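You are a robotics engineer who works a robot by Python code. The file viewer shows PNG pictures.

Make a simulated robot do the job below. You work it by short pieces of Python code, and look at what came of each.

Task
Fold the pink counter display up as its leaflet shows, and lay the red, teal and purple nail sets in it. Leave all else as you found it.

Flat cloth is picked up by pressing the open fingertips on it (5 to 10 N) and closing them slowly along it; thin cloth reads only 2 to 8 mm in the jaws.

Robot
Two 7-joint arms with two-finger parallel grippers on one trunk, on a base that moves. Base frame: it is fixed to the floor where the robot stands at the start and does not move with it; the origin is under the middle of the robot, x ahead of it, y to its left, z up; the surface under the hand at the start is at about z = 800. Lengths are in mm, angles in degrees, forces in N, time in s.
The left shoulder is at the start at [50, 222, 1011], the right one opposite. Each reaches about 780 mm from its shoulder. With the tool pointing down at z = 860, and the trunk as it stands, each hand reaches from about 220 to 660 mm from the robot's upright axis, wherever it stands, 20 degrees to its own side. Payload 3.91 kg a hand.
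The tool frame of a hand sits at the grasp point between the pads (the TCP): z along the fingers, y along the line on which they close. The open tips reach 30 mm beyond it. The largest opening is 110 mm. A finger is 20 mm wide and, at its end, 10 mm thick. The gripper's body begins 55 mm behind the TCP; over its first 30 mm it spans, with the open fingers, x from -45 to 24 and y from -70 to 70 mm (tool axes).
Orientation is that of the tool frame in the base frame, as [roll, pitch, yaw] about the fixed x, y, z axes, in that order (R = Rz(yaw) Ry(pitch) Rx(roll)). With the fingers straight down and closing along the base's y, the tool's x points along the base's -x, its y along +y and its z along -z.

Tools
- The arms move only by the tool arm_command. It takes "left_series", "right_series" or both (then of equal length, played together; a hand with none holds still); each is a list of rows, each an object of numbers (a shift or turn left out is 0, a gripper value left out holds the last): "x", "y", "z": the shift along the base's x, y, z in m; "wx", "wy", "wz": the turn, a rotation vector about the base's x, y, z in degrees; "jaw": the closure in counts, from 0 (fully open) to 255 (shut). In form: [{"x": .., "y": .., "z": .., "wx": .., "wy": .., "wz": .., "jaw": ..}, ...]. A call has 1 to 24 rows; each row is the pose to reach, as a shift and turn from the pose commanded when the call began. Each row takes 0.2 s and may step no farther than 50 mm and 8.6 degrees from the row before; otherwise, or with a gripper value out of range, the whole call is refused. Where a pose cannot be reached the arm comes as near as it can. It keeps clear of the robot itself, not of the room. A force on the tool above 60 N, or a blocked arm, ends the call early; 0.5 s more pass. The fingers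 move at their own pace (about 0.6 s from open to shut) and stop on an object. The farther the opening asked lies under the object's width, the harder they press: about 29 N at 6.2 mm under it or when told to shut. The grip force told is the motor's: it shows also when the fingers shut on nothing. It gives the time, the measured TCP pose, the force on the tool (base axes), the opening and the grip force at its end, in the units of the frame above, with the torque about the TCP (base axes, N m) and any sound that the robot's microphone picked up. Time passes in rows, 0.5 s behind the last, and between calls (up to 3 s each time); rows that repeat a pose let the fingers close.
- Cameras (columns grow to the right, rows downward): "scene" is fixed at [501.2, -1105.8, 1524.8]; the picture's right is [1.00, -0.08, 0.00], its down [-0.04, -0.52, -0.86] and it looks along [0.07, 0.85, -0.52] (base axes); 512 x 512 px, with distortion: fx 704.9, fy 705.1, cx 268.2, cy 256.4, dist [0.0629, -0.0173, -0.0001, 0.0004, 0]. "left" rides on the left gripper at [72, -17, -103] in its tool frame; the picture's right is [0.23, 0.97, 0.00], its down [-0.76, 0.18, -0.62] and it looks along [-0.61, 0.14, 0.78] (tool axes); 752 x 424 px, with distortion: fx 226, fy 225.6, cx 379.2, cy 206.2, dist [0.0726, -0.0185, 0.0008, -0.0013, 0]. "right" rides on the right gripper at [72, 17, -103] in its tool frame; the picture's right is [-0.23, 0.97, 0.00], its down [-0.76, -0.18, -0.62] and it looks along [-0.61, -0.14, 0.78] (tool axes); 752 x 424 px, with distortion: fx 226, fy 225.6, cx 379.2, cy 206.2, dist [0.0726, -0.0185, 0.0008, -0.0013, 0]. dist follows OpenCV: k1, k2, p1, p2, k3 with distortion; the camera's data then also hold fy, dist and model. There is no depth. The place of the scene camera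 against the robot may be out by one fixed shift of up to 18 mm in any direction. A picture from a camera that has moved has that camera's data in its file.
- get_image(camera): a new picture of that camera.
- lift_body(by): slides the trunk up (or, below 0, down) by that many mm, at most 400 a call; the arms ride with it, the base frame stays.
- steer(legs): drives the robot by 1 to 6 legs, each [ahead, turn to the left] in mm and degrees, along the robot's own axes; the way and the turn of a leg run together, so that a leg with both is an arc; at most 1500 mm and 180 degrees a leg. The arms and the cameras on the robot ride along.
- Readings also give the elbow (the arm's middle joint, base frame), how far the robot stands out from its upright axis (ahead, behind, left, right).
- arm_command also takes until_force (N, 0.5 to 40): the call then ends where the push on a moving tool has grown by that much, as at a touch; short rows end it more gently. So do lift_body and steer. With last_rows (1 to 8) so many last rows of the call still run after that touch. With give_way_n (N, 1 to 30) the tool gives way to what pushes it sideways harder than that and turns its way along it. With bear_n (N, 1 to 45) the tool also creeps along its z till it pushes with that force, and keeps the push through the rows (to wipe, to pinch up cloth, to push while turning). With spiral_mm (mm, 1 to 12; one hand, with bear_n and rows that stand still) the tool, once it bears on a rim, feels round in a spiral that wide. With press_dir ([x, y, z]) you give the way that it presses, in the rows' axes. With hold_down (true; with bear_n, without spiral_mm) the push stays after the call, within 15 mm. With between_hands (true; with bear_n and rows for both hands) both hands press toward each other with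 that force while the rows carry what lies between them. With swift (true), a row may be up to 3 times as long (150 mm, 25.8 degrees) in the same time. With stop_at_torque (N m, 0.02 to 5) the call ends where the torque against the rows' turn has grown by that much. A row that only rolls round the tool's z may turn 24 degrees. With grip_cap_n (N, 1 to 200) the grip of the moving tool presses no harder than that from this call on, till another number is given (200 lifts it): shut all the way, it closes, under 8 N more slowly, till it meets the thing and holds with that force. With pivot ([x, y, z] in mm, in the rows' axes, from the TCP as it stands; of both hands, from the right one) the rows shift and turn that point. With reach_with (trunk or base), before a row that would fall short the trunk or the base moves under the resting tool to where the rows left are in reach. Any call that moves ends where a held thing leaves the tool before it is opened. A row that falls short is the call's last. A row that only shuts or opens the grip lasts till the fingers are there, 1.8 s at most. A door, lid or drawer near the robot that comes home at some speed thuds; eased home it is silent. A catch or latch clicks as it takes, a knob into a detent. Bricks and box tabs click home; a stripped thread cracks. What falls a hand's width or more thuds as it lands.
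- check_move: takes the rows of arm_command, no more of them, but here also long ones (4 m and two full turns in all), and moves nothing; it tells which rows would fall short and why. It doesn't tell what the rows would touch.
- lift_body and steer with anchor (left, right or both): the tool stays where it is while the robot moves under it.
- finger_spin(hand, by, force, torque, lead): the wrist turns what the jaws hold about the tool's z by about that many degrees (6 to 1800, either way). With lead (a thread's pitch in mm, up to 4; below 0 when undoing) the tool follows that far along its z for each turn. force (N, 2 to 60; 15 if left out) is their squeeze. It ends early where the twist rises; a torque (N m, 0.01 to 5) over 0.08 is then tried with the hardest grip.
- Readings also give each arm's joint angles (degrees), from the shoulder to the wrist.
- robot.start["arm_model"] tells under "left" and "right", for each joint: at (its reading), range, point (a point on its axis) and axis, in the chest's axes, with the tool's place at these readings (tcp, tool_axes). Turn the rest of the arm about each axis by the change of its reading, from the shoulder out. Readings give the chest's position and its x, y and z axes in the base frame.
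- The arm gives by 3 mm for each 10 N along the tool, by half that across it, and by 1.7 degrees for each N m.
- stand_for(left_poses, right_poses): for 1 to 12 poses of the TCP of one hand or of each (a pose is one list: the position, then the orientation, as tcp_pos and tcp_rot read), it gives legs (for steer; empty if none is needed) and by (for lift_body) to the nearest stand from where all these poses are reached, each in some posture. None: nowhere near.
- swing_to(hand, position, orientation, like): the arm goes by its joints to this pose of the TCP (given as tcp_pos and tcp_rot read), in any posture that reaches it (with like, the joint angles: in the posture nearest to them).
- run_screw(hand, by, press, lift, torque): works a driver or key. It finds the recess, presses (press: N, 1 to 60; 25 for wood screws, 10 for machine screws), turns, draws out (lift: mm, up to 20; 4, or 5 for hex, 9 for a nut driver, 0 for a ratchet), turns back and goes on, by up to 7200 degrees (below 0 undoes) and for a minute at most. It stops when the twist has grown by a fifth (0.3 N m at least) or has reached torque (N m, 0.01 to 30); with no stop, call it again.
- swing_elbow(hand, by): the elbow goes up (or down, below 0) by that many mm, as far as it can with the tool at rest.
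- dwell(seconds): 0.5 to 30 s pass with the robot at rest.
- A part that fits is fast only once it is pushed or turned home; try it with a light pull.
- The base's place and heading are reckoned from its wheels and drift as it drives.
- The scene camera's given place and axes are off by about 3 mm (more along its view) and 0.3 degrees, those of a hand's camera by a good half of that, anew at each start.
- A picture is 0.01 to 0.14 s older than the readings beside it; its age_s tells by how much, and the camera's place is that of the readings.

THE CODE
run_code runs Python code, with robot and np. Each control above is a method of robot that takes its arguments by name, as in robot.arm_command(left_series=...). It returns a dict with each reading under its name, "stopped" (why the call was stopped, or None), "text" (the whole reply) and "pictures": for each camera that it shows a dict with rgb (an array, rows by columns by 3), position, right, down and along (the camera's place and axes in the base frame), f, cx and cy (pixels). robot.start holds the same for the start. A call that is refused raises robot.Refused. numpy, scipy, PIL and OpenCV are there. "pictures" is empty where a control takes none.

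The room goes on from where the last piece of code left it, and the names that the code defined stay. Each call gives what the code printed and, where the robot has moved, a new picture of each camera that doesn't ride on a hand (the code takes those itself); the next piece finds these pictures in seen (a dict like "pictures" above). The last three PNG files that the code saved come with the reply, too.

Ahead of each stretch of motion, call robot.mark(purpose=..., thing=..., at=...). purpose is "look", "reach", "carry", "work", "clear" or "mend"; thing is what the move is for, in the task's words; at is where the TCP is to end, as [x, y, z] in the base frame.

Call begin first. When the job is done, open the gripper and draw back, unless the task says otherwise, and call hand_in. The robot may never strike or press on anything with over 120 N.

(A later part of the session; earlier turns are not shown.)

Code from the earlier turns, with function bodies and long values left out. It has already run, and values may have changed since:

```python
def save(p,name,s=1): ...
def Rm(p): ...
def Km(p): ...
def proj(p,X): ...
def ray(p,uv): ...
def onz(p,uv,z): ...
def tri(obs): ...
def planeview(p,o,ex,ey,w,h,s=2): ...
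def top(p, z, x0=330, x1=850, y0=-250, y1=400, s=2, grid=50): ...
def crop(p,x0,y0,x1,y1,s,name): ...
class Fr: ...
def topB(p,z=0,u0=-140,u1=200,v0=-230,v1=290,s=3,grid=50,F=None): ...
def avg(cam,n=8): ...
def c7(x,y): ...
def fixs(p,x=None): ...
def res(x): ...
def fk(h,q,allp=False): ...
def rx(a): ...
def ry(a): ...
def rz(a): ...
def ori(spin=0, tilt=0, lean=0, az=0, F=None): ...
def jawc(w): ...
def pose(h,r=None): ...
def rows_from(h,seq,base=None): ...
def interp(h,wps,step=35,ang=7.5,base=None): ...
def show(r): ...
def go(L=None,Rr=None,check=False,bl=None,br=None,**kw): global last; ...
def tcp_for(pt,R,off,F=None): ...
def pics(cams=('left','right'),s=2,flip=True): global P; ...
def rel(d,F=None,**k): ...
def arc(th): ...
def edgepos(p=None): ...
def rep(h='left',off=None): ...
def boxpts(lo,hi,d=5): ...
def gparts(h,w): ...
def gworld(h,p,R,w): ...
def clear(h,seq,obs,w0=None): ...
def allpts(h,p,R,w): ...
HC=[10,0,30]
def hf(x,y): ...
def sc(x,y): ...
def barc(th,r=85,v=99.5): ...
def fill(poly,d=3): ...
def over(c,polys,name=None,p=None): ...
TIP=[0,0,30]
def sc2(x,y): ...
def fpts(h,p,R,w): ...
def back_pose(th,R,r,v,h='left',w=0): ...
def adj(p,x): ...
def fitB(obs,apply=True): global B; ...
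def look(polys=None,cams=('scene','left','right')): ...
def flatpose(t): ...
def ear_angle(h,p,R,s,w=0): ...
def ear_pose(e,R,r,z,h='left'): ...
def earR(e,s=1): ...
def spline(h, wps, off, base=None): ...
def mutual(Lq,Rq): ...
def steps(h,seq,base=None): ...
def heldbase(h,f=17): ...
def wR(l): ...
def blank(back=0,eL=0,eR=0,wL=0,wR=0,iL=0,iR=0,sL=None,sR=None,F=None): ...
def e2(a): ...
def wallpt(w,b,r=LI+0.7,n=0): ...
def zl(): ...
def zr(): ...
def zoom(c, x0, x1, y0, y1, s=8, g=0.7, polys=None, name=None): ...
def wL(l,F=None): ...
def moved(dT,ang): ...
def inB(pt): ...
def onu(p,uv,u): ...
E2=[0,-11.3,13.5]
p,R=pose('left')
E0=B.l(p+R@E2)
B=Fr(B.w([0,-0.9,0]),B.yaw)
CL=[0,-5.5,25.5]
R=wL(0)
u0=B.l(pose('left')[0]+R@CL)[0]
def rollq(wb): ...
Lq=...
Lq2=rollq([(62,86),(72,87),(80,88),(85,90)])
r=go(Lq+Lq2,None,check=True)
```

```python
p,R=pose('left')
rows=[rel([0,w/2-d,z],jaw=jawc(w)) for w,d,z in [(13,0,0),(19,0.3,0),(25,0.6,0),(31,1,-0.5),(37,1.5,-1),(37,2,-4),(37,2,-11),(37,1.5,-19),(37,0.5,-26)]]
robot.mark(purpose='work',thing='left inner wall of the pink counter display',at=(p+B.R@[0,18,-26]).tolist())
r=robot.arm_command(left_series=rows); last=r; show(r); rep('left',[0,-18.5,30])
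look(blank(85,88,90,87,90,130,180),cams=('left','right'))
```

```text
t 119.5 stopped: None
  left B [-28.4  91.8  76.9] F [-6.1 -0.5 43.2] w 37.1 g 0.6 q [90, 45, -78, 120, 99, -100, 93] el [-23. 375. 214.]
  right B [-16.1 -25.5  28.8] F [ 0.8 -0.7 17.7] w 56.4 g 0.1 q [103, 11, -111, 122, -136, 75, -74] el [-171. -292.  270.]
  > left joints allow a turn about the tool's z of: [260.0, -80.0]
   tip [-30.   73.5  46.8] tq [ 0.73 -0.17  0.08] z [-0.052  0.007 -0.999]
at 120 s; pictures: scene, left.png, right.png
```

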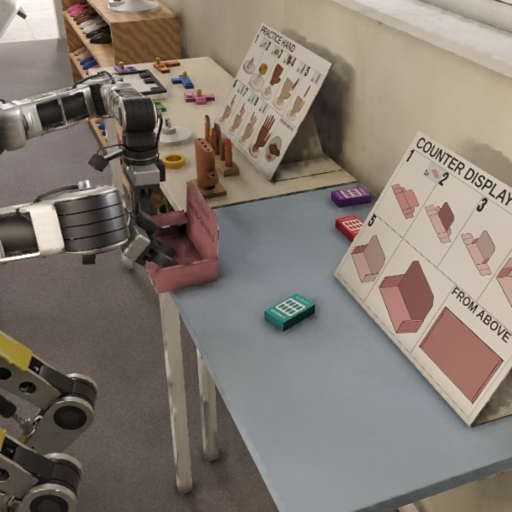

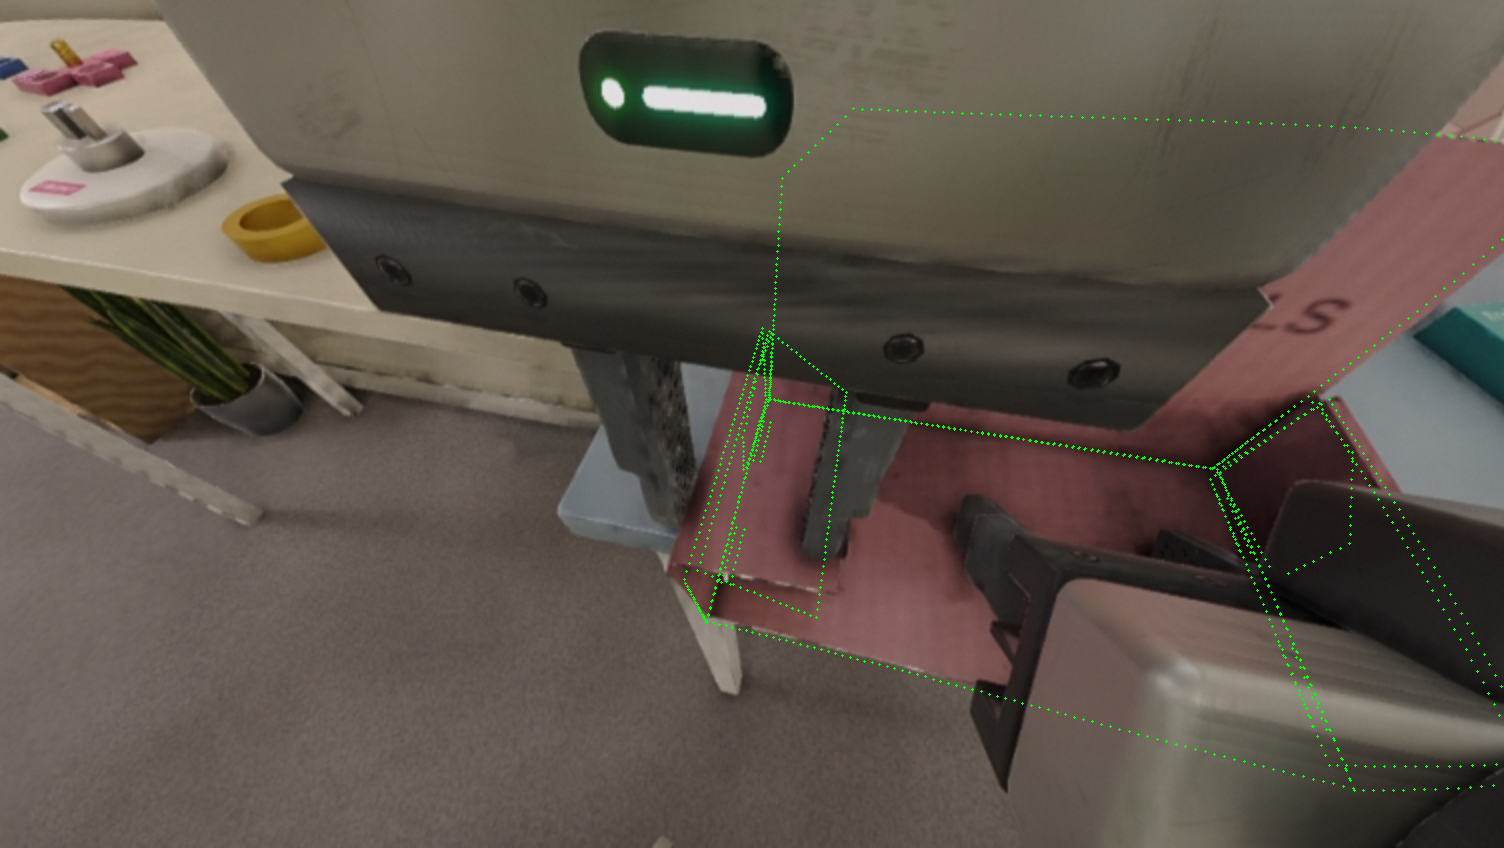

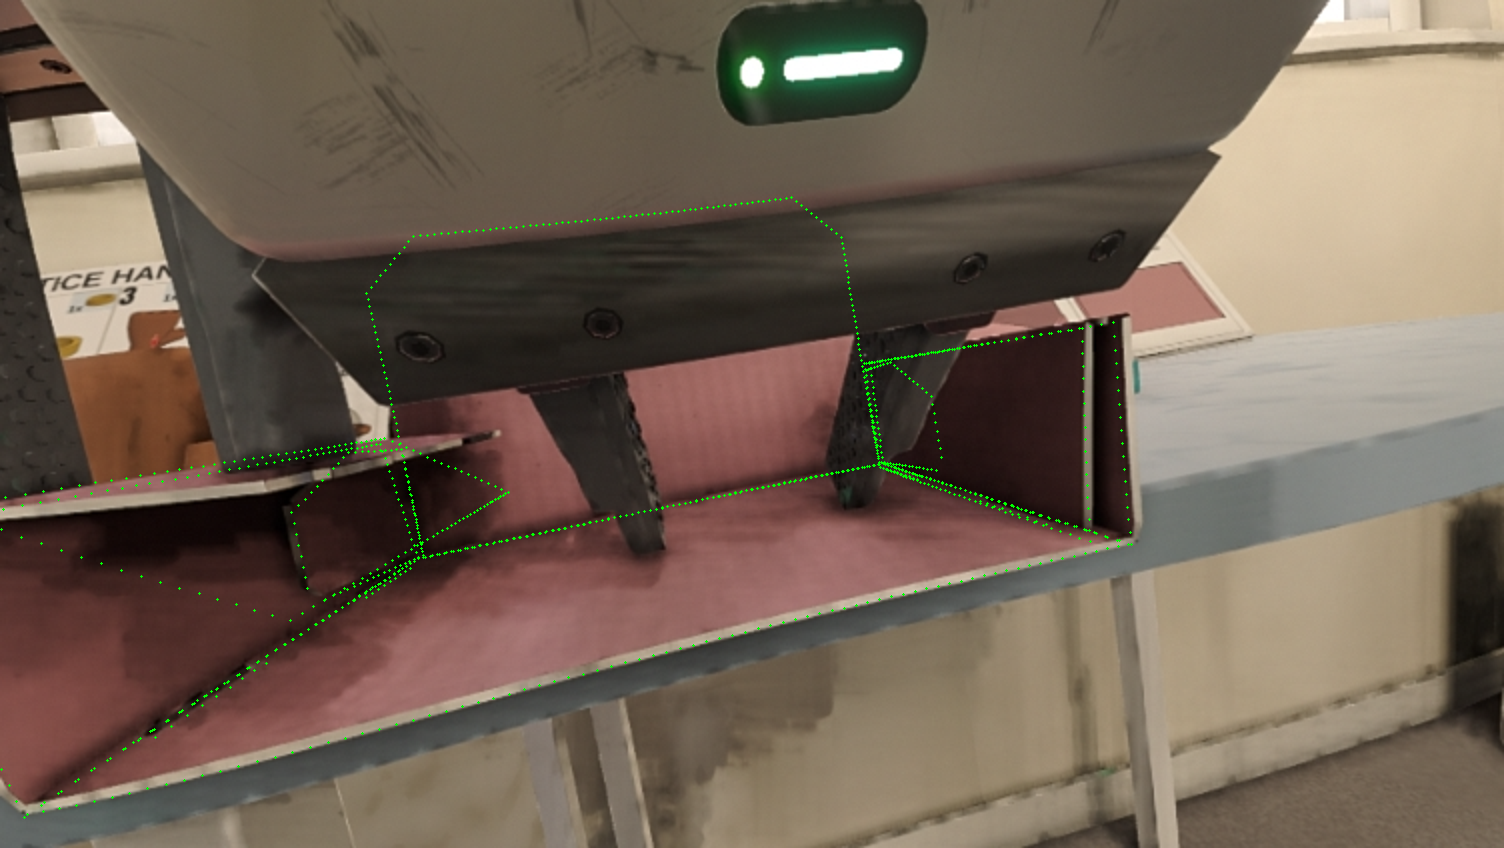

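```python
robot.mark(purpose='mend',thing='left inner wall of the pink counter display',at=B.w([-29,94,70]).tolist())
rows=[rel([0,0,11]),rel([0,0,21]),rel([0,1.5,22.5],jaw=jawc(42)),rel([0,3.5,22.5],jaw=jawc(47))]
r=robot.arm_command(left_series=rows); last=r; show(r); rep('left',[0,23.5,30])
look(blank(85,88,90,80,90,100,180),cams=('left','right'))
zoom('left',300,450,190,330,7,name='c')
```

```text
t 120.6 stopped: None
  left B [-28.3  96.4  82.2] F [ 0.3  0.2 -0.2] w 46.9 g 0.0 q [90, 46, -78, 120, 101, -100, 92] el [-24. 379. 212.]
  right B [-15.9 -25.5  28.9] F [-2.2 -2.  18.5] w 56.4 g 0.5 q [104, 11, -111, 122, -135, 75, -74] el [-168. -293.  273.]
  > left joints allow a turn about the tool's z of: [260.0, -80.0]
   tip [-30.3 119.8  52.2] tq [-0.04  0.04  0.  ] z [-0.072 -0.003 -0.997]
at 121 s; pictures: scene, left.png, right.png, c.png
```

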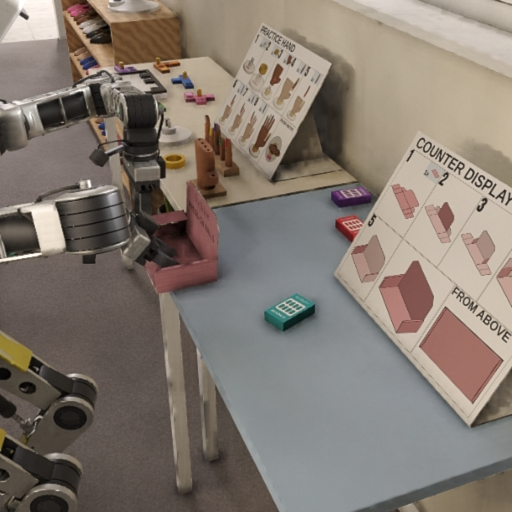

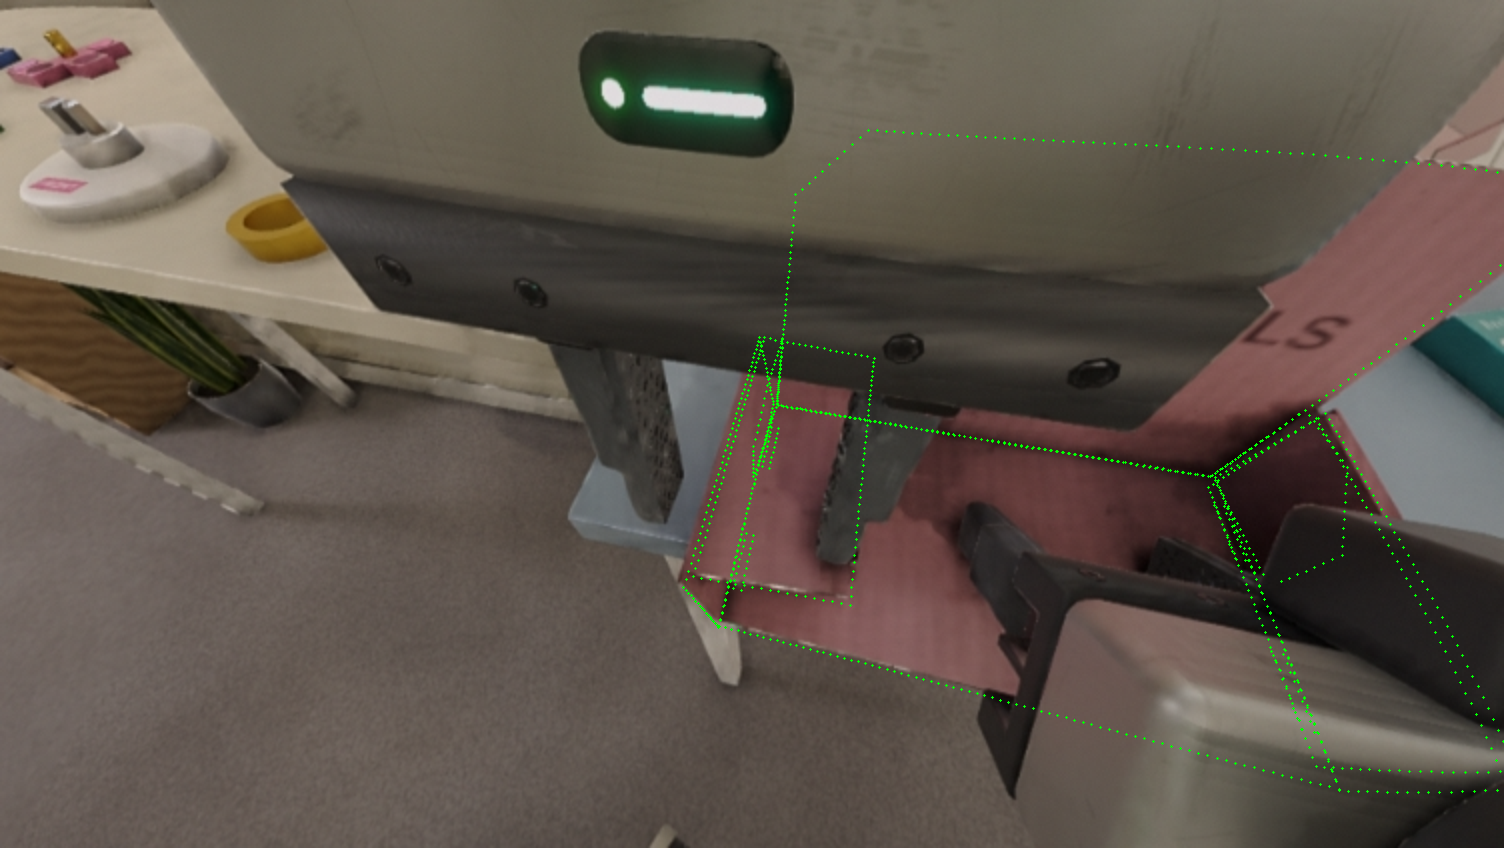

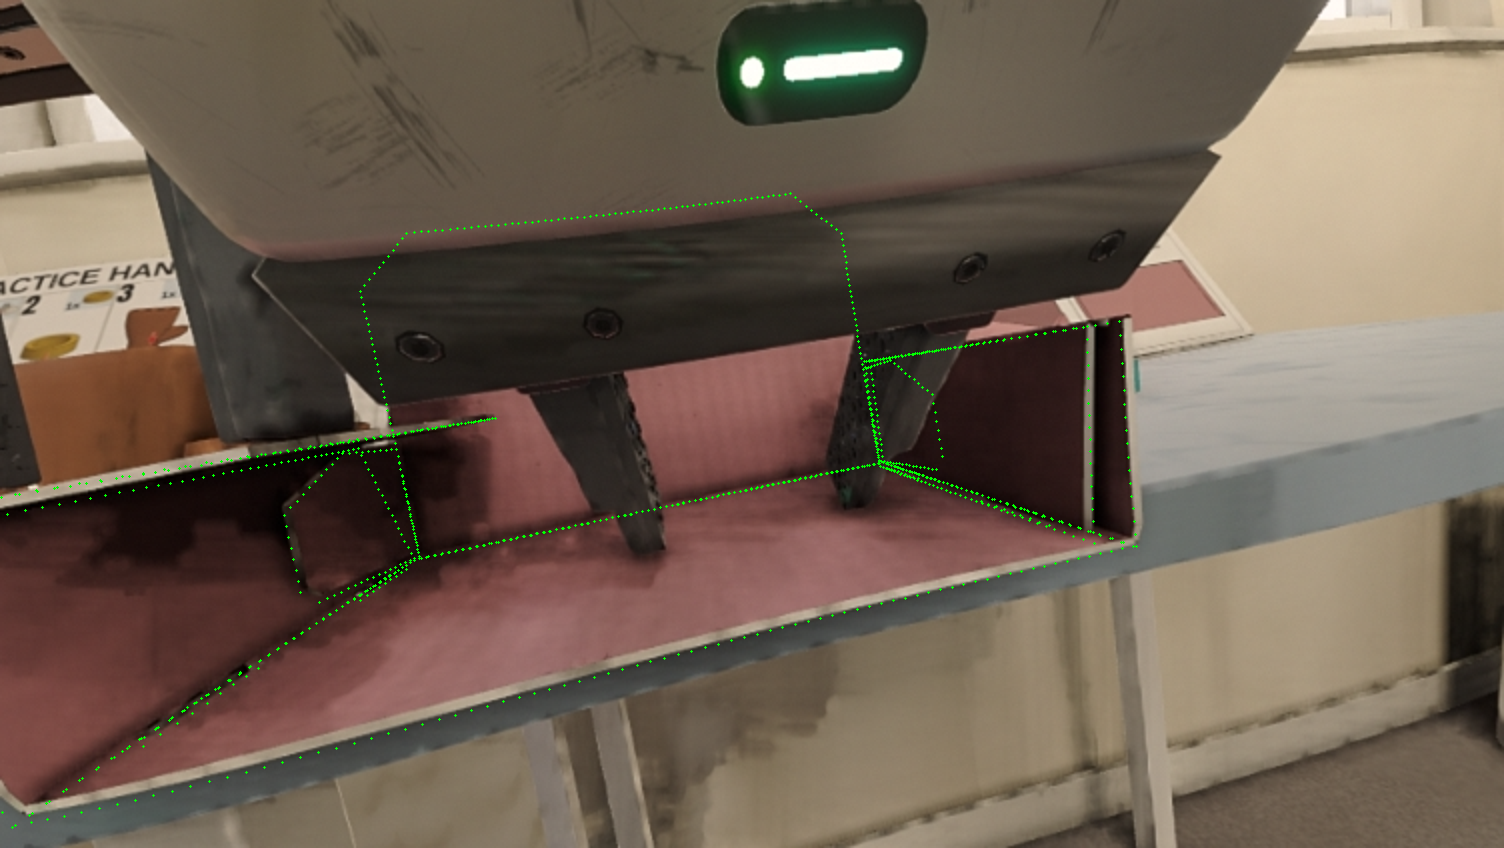

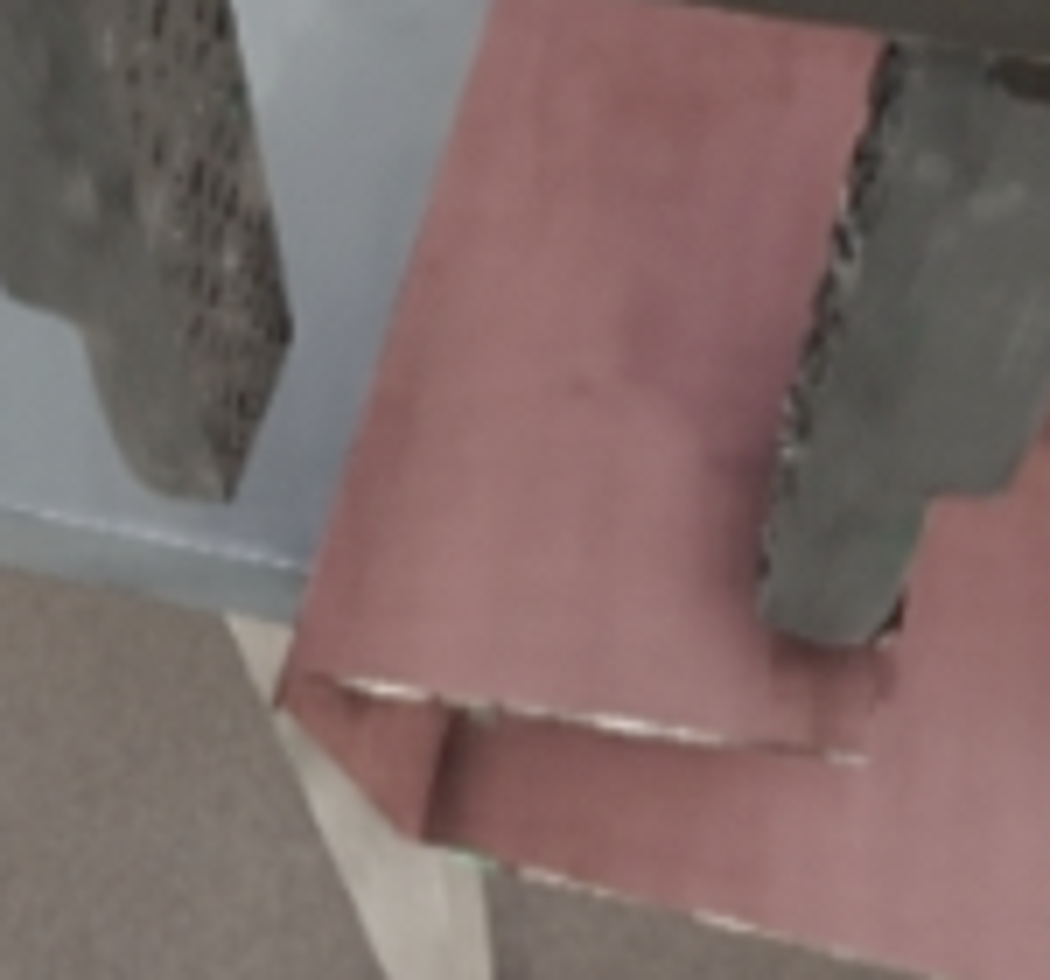

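```python
p,R=pose('left'); c=B.l(p)
rows=[rel([0,s-c[1],z+30-c[2]],jaw=jawc(w)) for w,s,z in [(47,95.5,47),(47,94.5,42),(42,92.5,38),(37,90,34),(37,90.2,29.5),(33,90.5,26),(29,91,23.5),(25,91.7,21),(21,92.7,19),(17,94,17.5)]]
robot.mark(purpose='work',thing='left inner wall of the pink counter display',at=B.w([c[0],94,47.5]).tolist())
r=robot.arm_command(left_series=rows,until_force=9); last=r; show(r); rep('left',TIP)
look(blank(85,90,90,89,90,165,180),cams=('left','right'))
zoom('left',320,450,190,330,7,name='c')
```

```text
t 123.2 stopped: stopped in row 10 (left hand): the force on the tool changed by as much as was asked; the commanded pose now lies on the row's line, as far along as the tool got
  left B [-28.7  94.8  50.1] F [0.8 3.9 1.8] w 16.6 g 4.7 q [86, 46, -80, 120, 96, -98, 92] el [-23. 379. 200.]
  right B [-15.9 -25.5  28.9] F [-2.3 -3.8 18. ] w 56.4 g 0.1 q [104, 11, -111, 122, -135, 75, -74] el [-168. -293.  273.]
  > left joints allow a turn about the tool's z of: [260.0, -80.0]
  > stopped in row 10 (left hand): the force on the tool changed by as much as was asked; the commanded pose now lies on the row's line, as far along as the tool got
   tip [-30.8  94.9  20.2] tq [-0.01 -0.06 -0.02] z [-0.07   0.004 -0.998]
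at 123 s; pictures: scene, left.png, right.png, c.png
```

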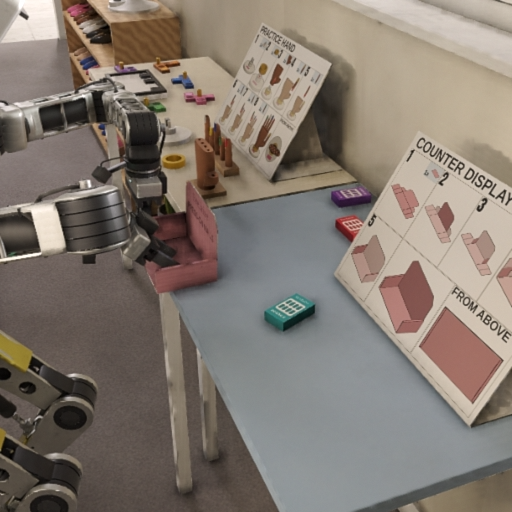

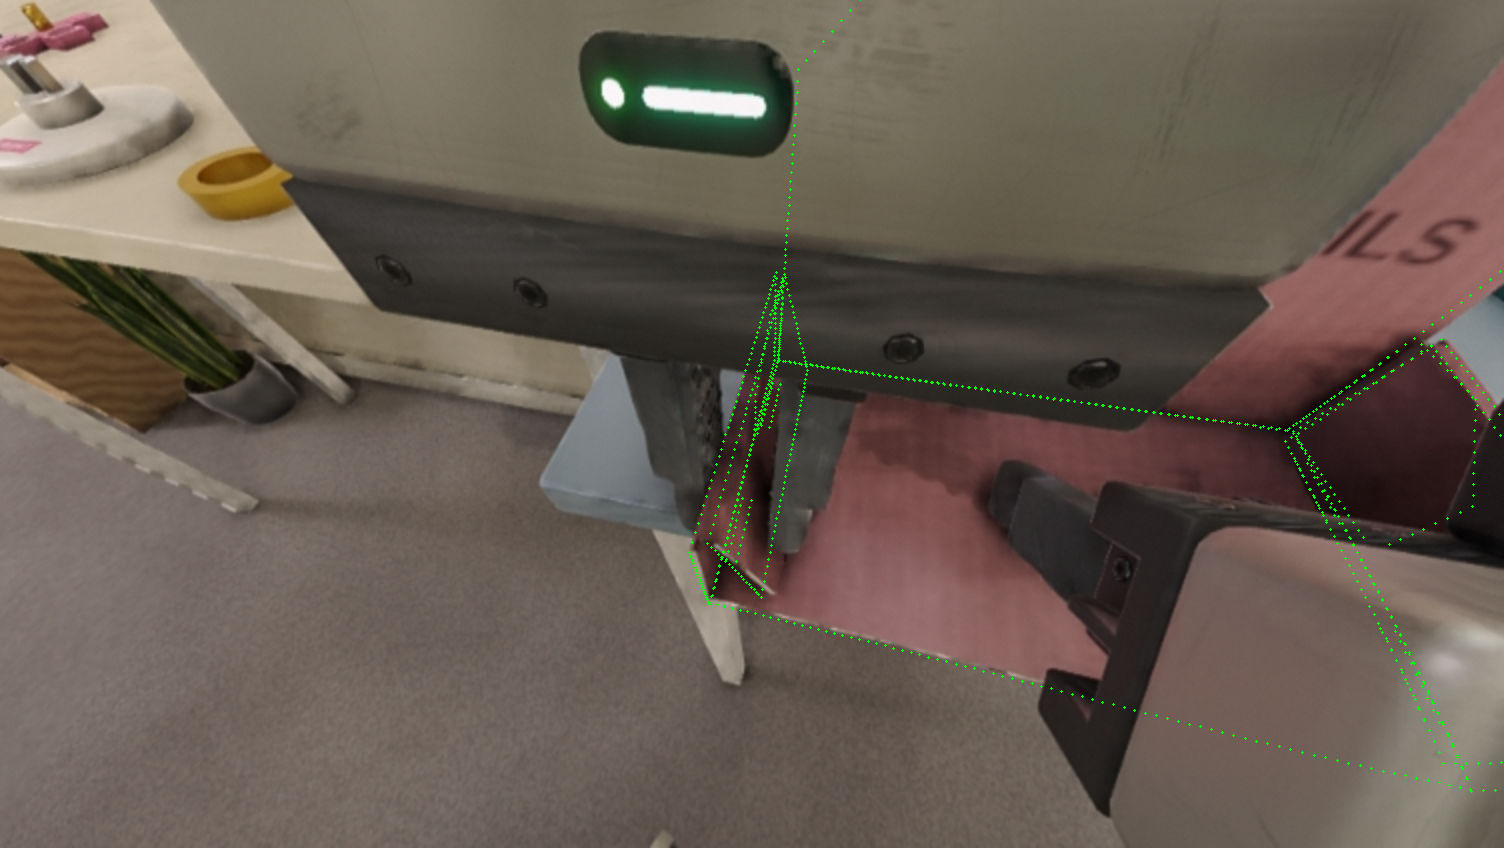

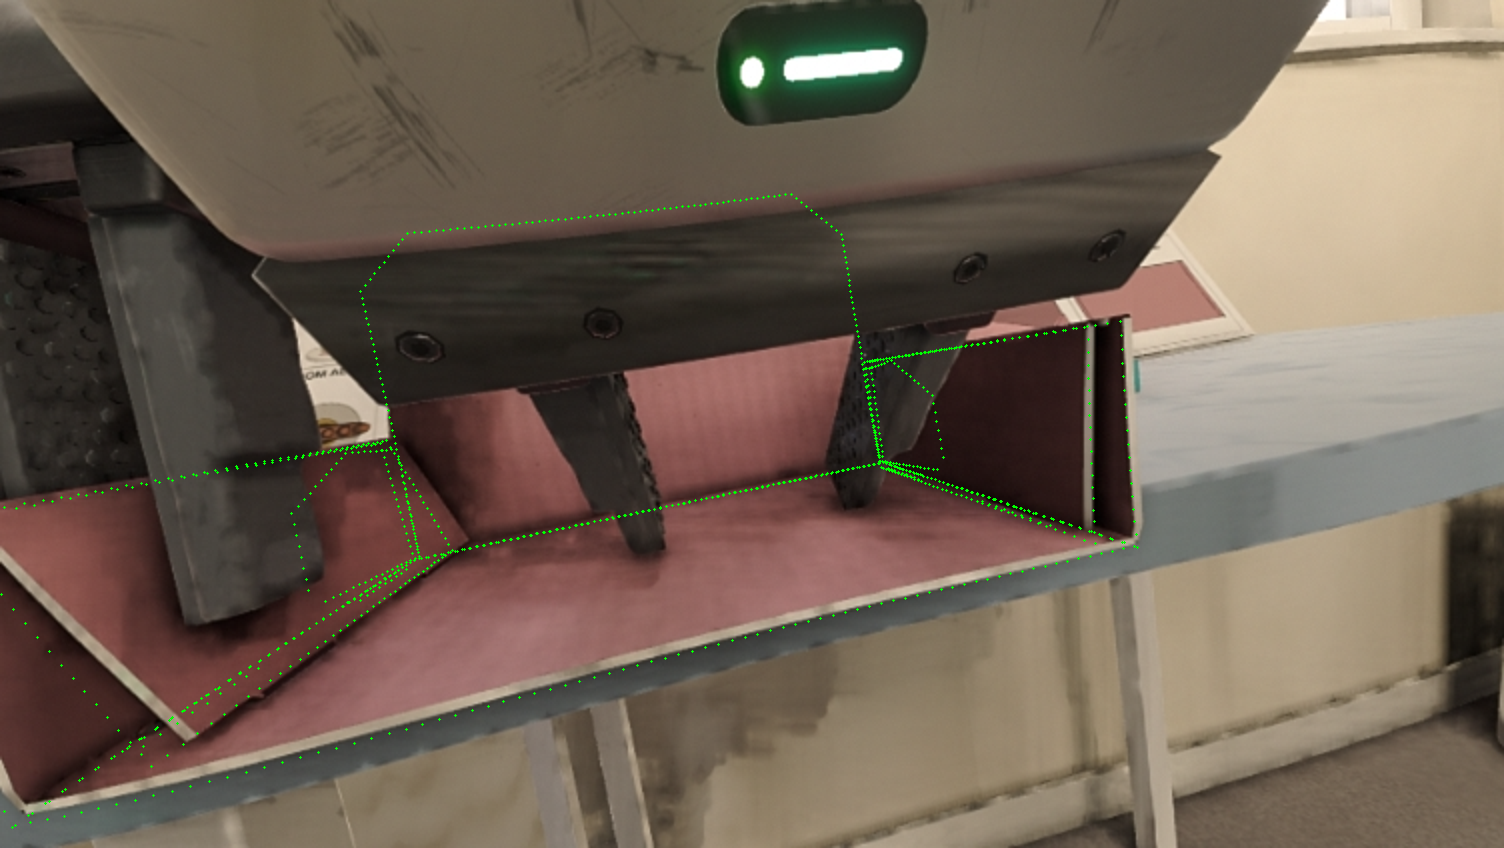

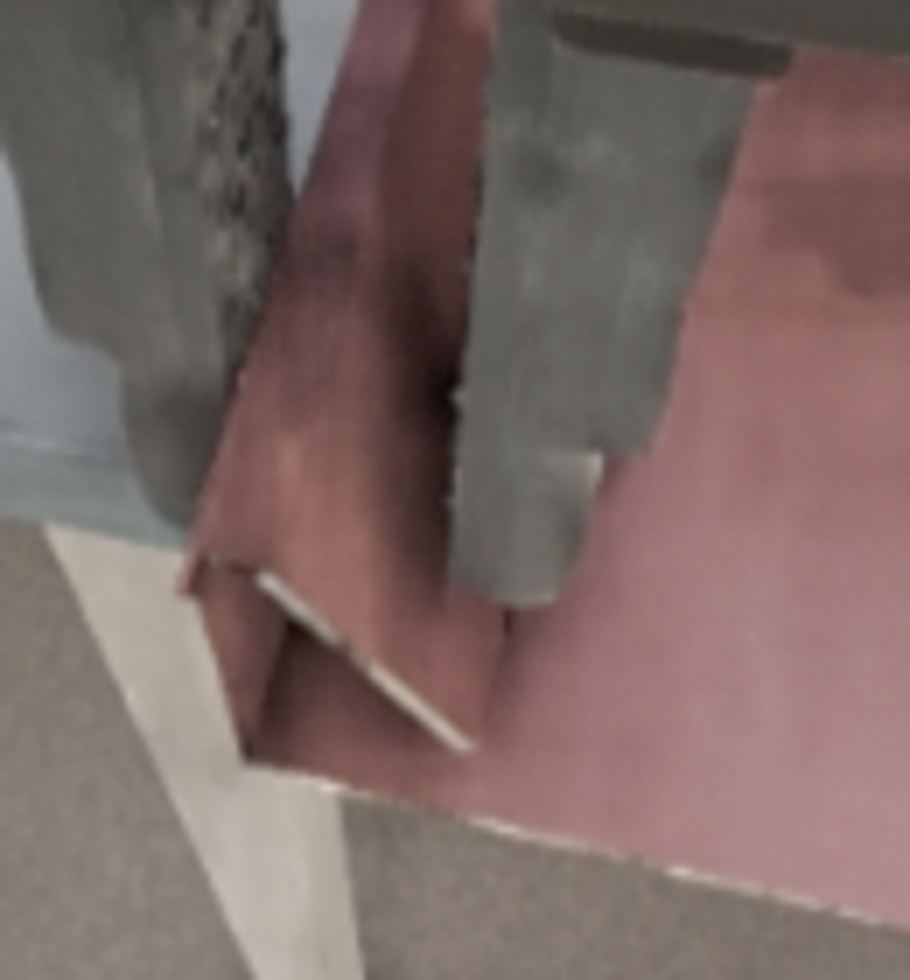

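```python
rows=[rel([0,2.2,-0.3],jaw=jawc(13)),rel([0,4.5,1],jaw=255),rel([0,4.8,1.5],jaw=255),rel([0,4.8,1.5],jaw=255)]
r=robot.arm_command(left_series=rows,grip_cap_n=16); last=r; show(r); rep('left',TIP)
look(blank(85,90,90,90,90,180,180),cams=('left','right'))
zoom('left',320,450,190,330,7); zoom('right',0,270,190,424,4)
```

```text
t 124.3 stopped: None
  left B [-27.4  96.6  49.2] F [ 1.3 -2.2 -1. ] w 14.3 g 16.5 q [86, 47, -80, 121, 96, -97, 92] el [-28. 380. 199.]
  right B [-15.9 -25.5  28.9] F [-2.5 -2.6 19.6] w 56.4 g 0.3 q [104, 11, -111, 122, -135, 75, -74] el [-168. -293.  273.]
  > left joints allow a turn about the tool's z of: [260.0, -80.0]
   tip [-29.5  96.3  19.3] tq [-0.38 -0.13 -0.03] z [-0.072 -0.012 -0.997]
at 125 s; pictures: scene, left.png, right.png
```

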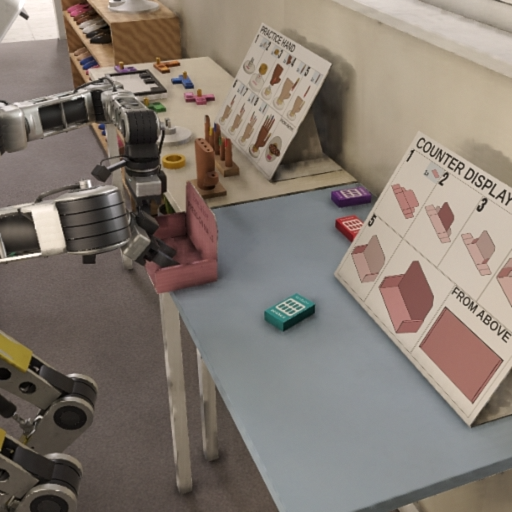

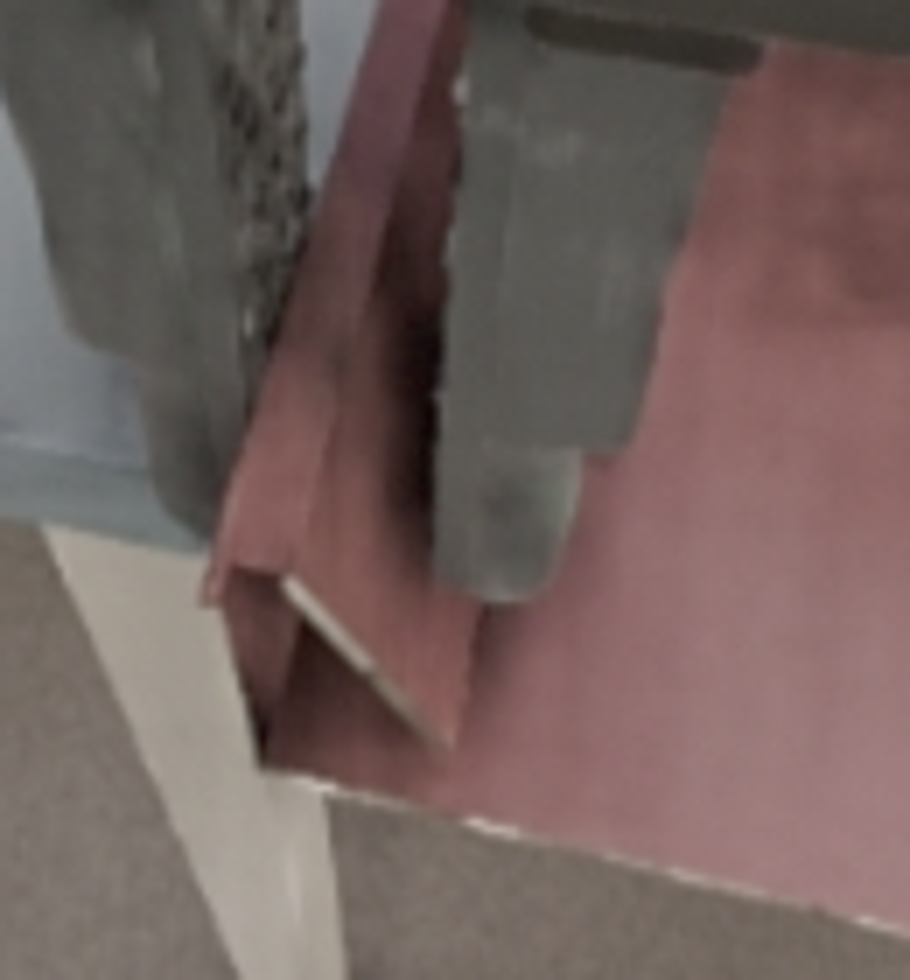

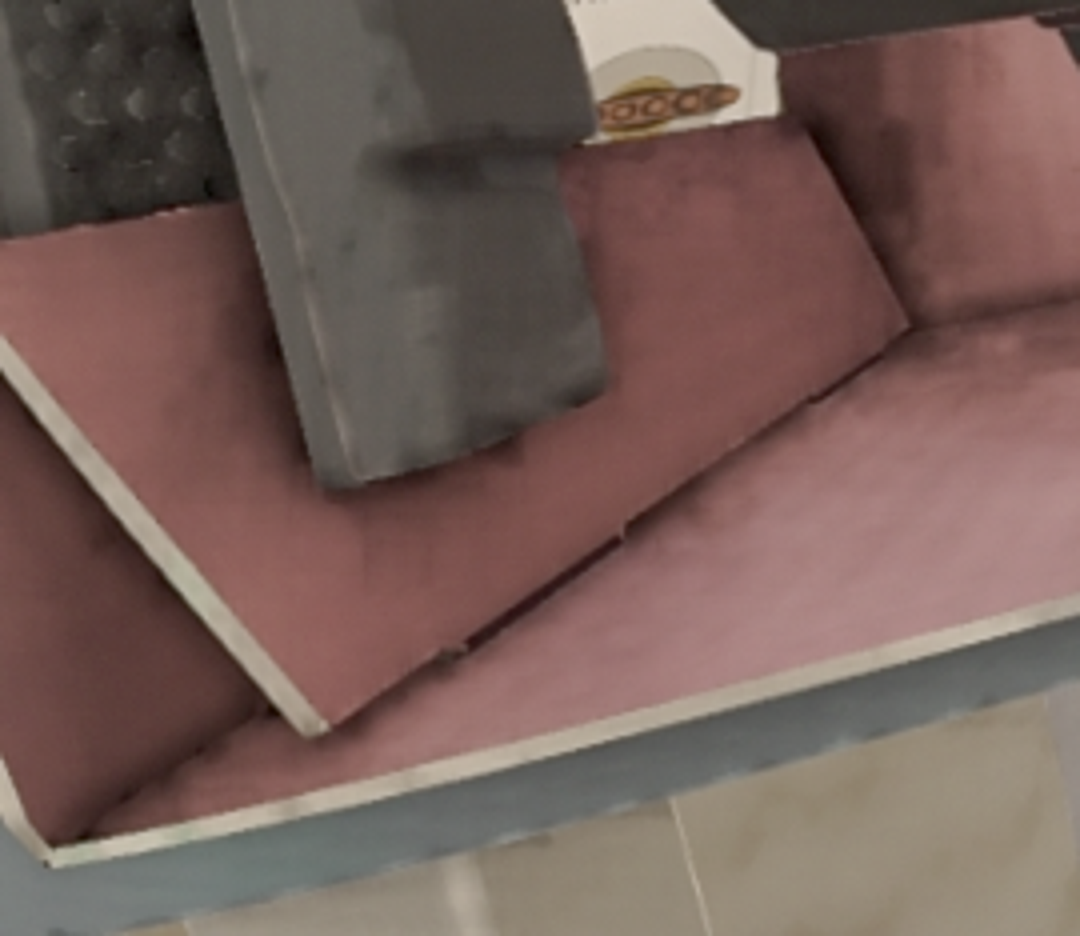

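```python
rows=[rel([0,0.5,1.8],jaw=255),rel([0,1,3.5],jaw=255),rel([0,1,3.5],jaw=255)]
r=robot.arm_command(left_series=rows,grip_cap_n=24); last=r; show(r); rep('left',TIP)
look(blank(85,90,90,90,90,180,180),cams=('left','right'))
zoom('left',320,450,190,330,7); zoom('right',0,270,190,424,4)
```

```text
t 125.6 stopped: None
  left B [-27.   99.1  51.1] F [ 2.1  4.8 -2.7] w 5.7 g 28.8 q [87, 47, -80, 121, 96, -98, 92] el [-26. 384. 201.]
  right B [-15.8 -25.7  28.9] F [-2.3 -2.6 18.7] w 56.5 g 0.0 q [104, 12, -111, 122, -135, 75, -74] el [-167. -294.  271.]
  > left joints allow a turn about the tool's z of: [260.0, -80.0]
   tip [-29.3  99.2  21.2] tq [ 0.19 -0.03  0.01] z [-0.075  0.004 -0.997]
at 126 s; pictures: scene, left.png, right.png
```

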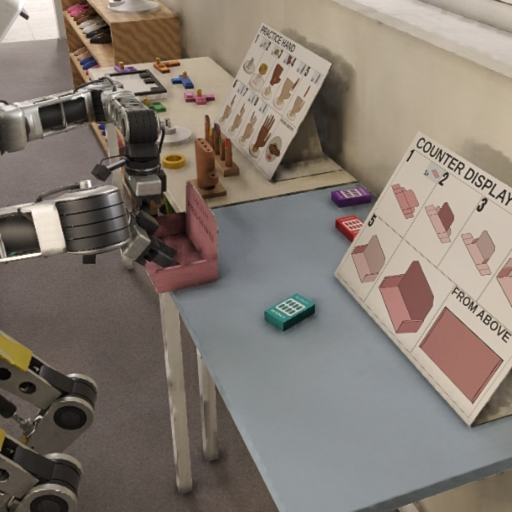

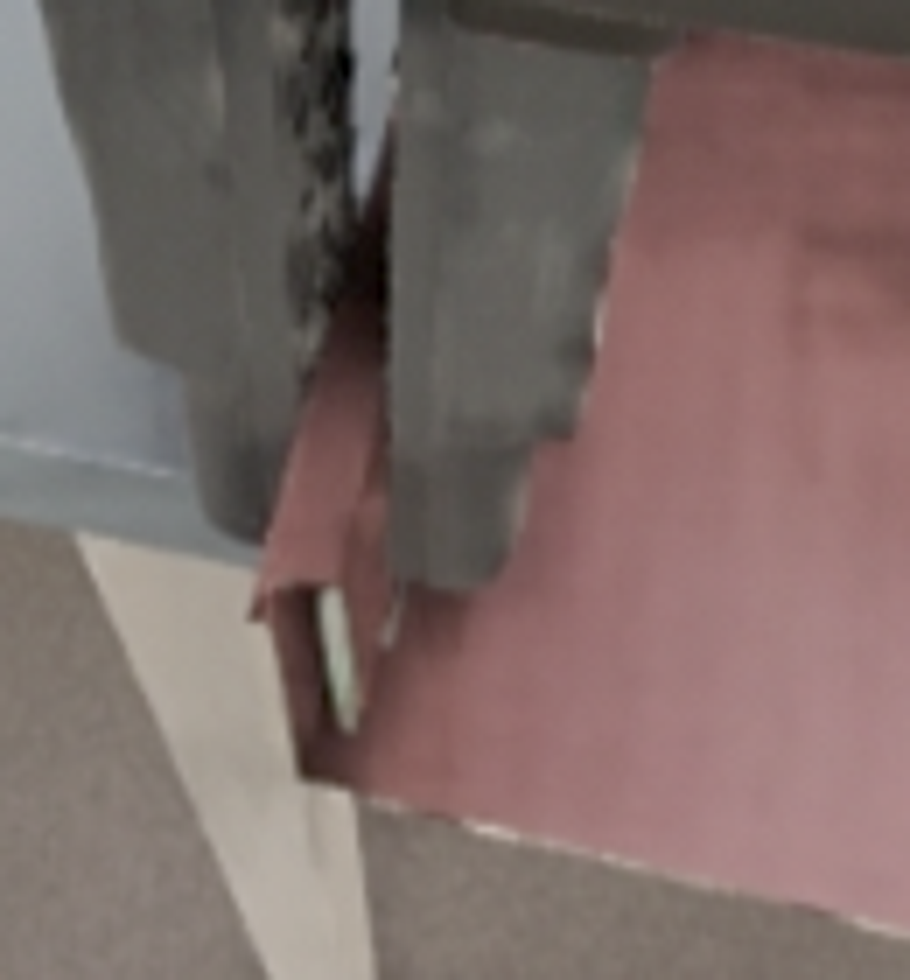

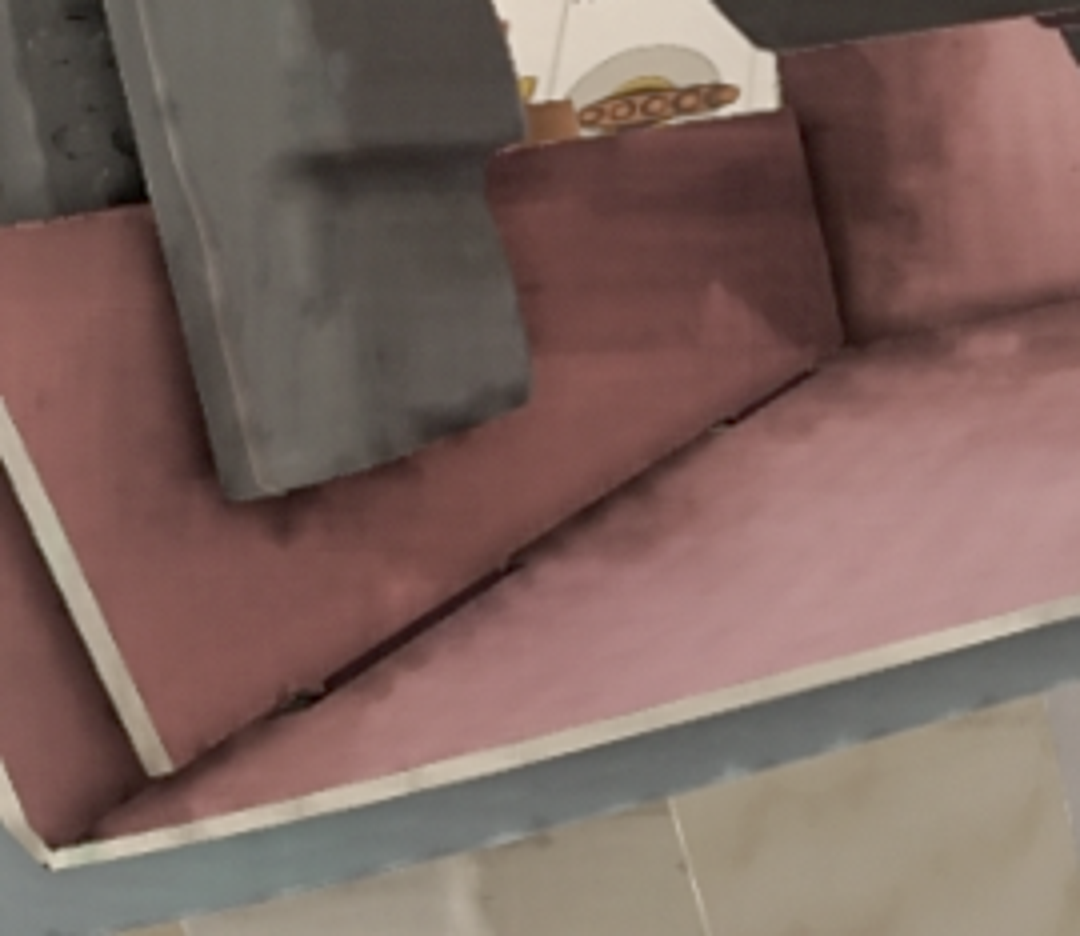

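```python
robot.mark(purpose="work",thing="pink counter display: press the left inner wall's tabs home",at=B.w([-27,99.5,45]).round().tolist())
r=robot.arm_command(left_series=[rel([0,0.12*i,-2*i],jaw=255) for i in range(1,6)],until_force=25,grip_cap_n=10); last=r; show(r); rep('left',TIP)
look(blank(85,90,90,90,90,180,180))
zoom('left',320,450,190,330,7); zoom('right',0,270,190,424,4)
```

```text
t 127.0 stopped: None
  left B [-28.5 100.3  49.7] F [-1.   4.2 14.4] w 6.8 g 11.5 q [86, 47, -80, 121, 96, -98, 92] el [-26. 385. 198.]
  right B [-15.8 -25.8  28.9] F [-1.1 -2.1 18. ] w 56.5 g 0.1 q [103, 11, -111, 122, -135, 75, -74] el [-167. -294.  271.]
  > left joints allow a turn about the tool's z of: [260.0, -80.0]
  > heard: click, click
   tip [-30.7 100.3  19.8] tq [0.19 0.   0.03] z [-0.073 -0.    -0.997]
at 127 s; pictures: scene, scene.png, left.png, right.png
```

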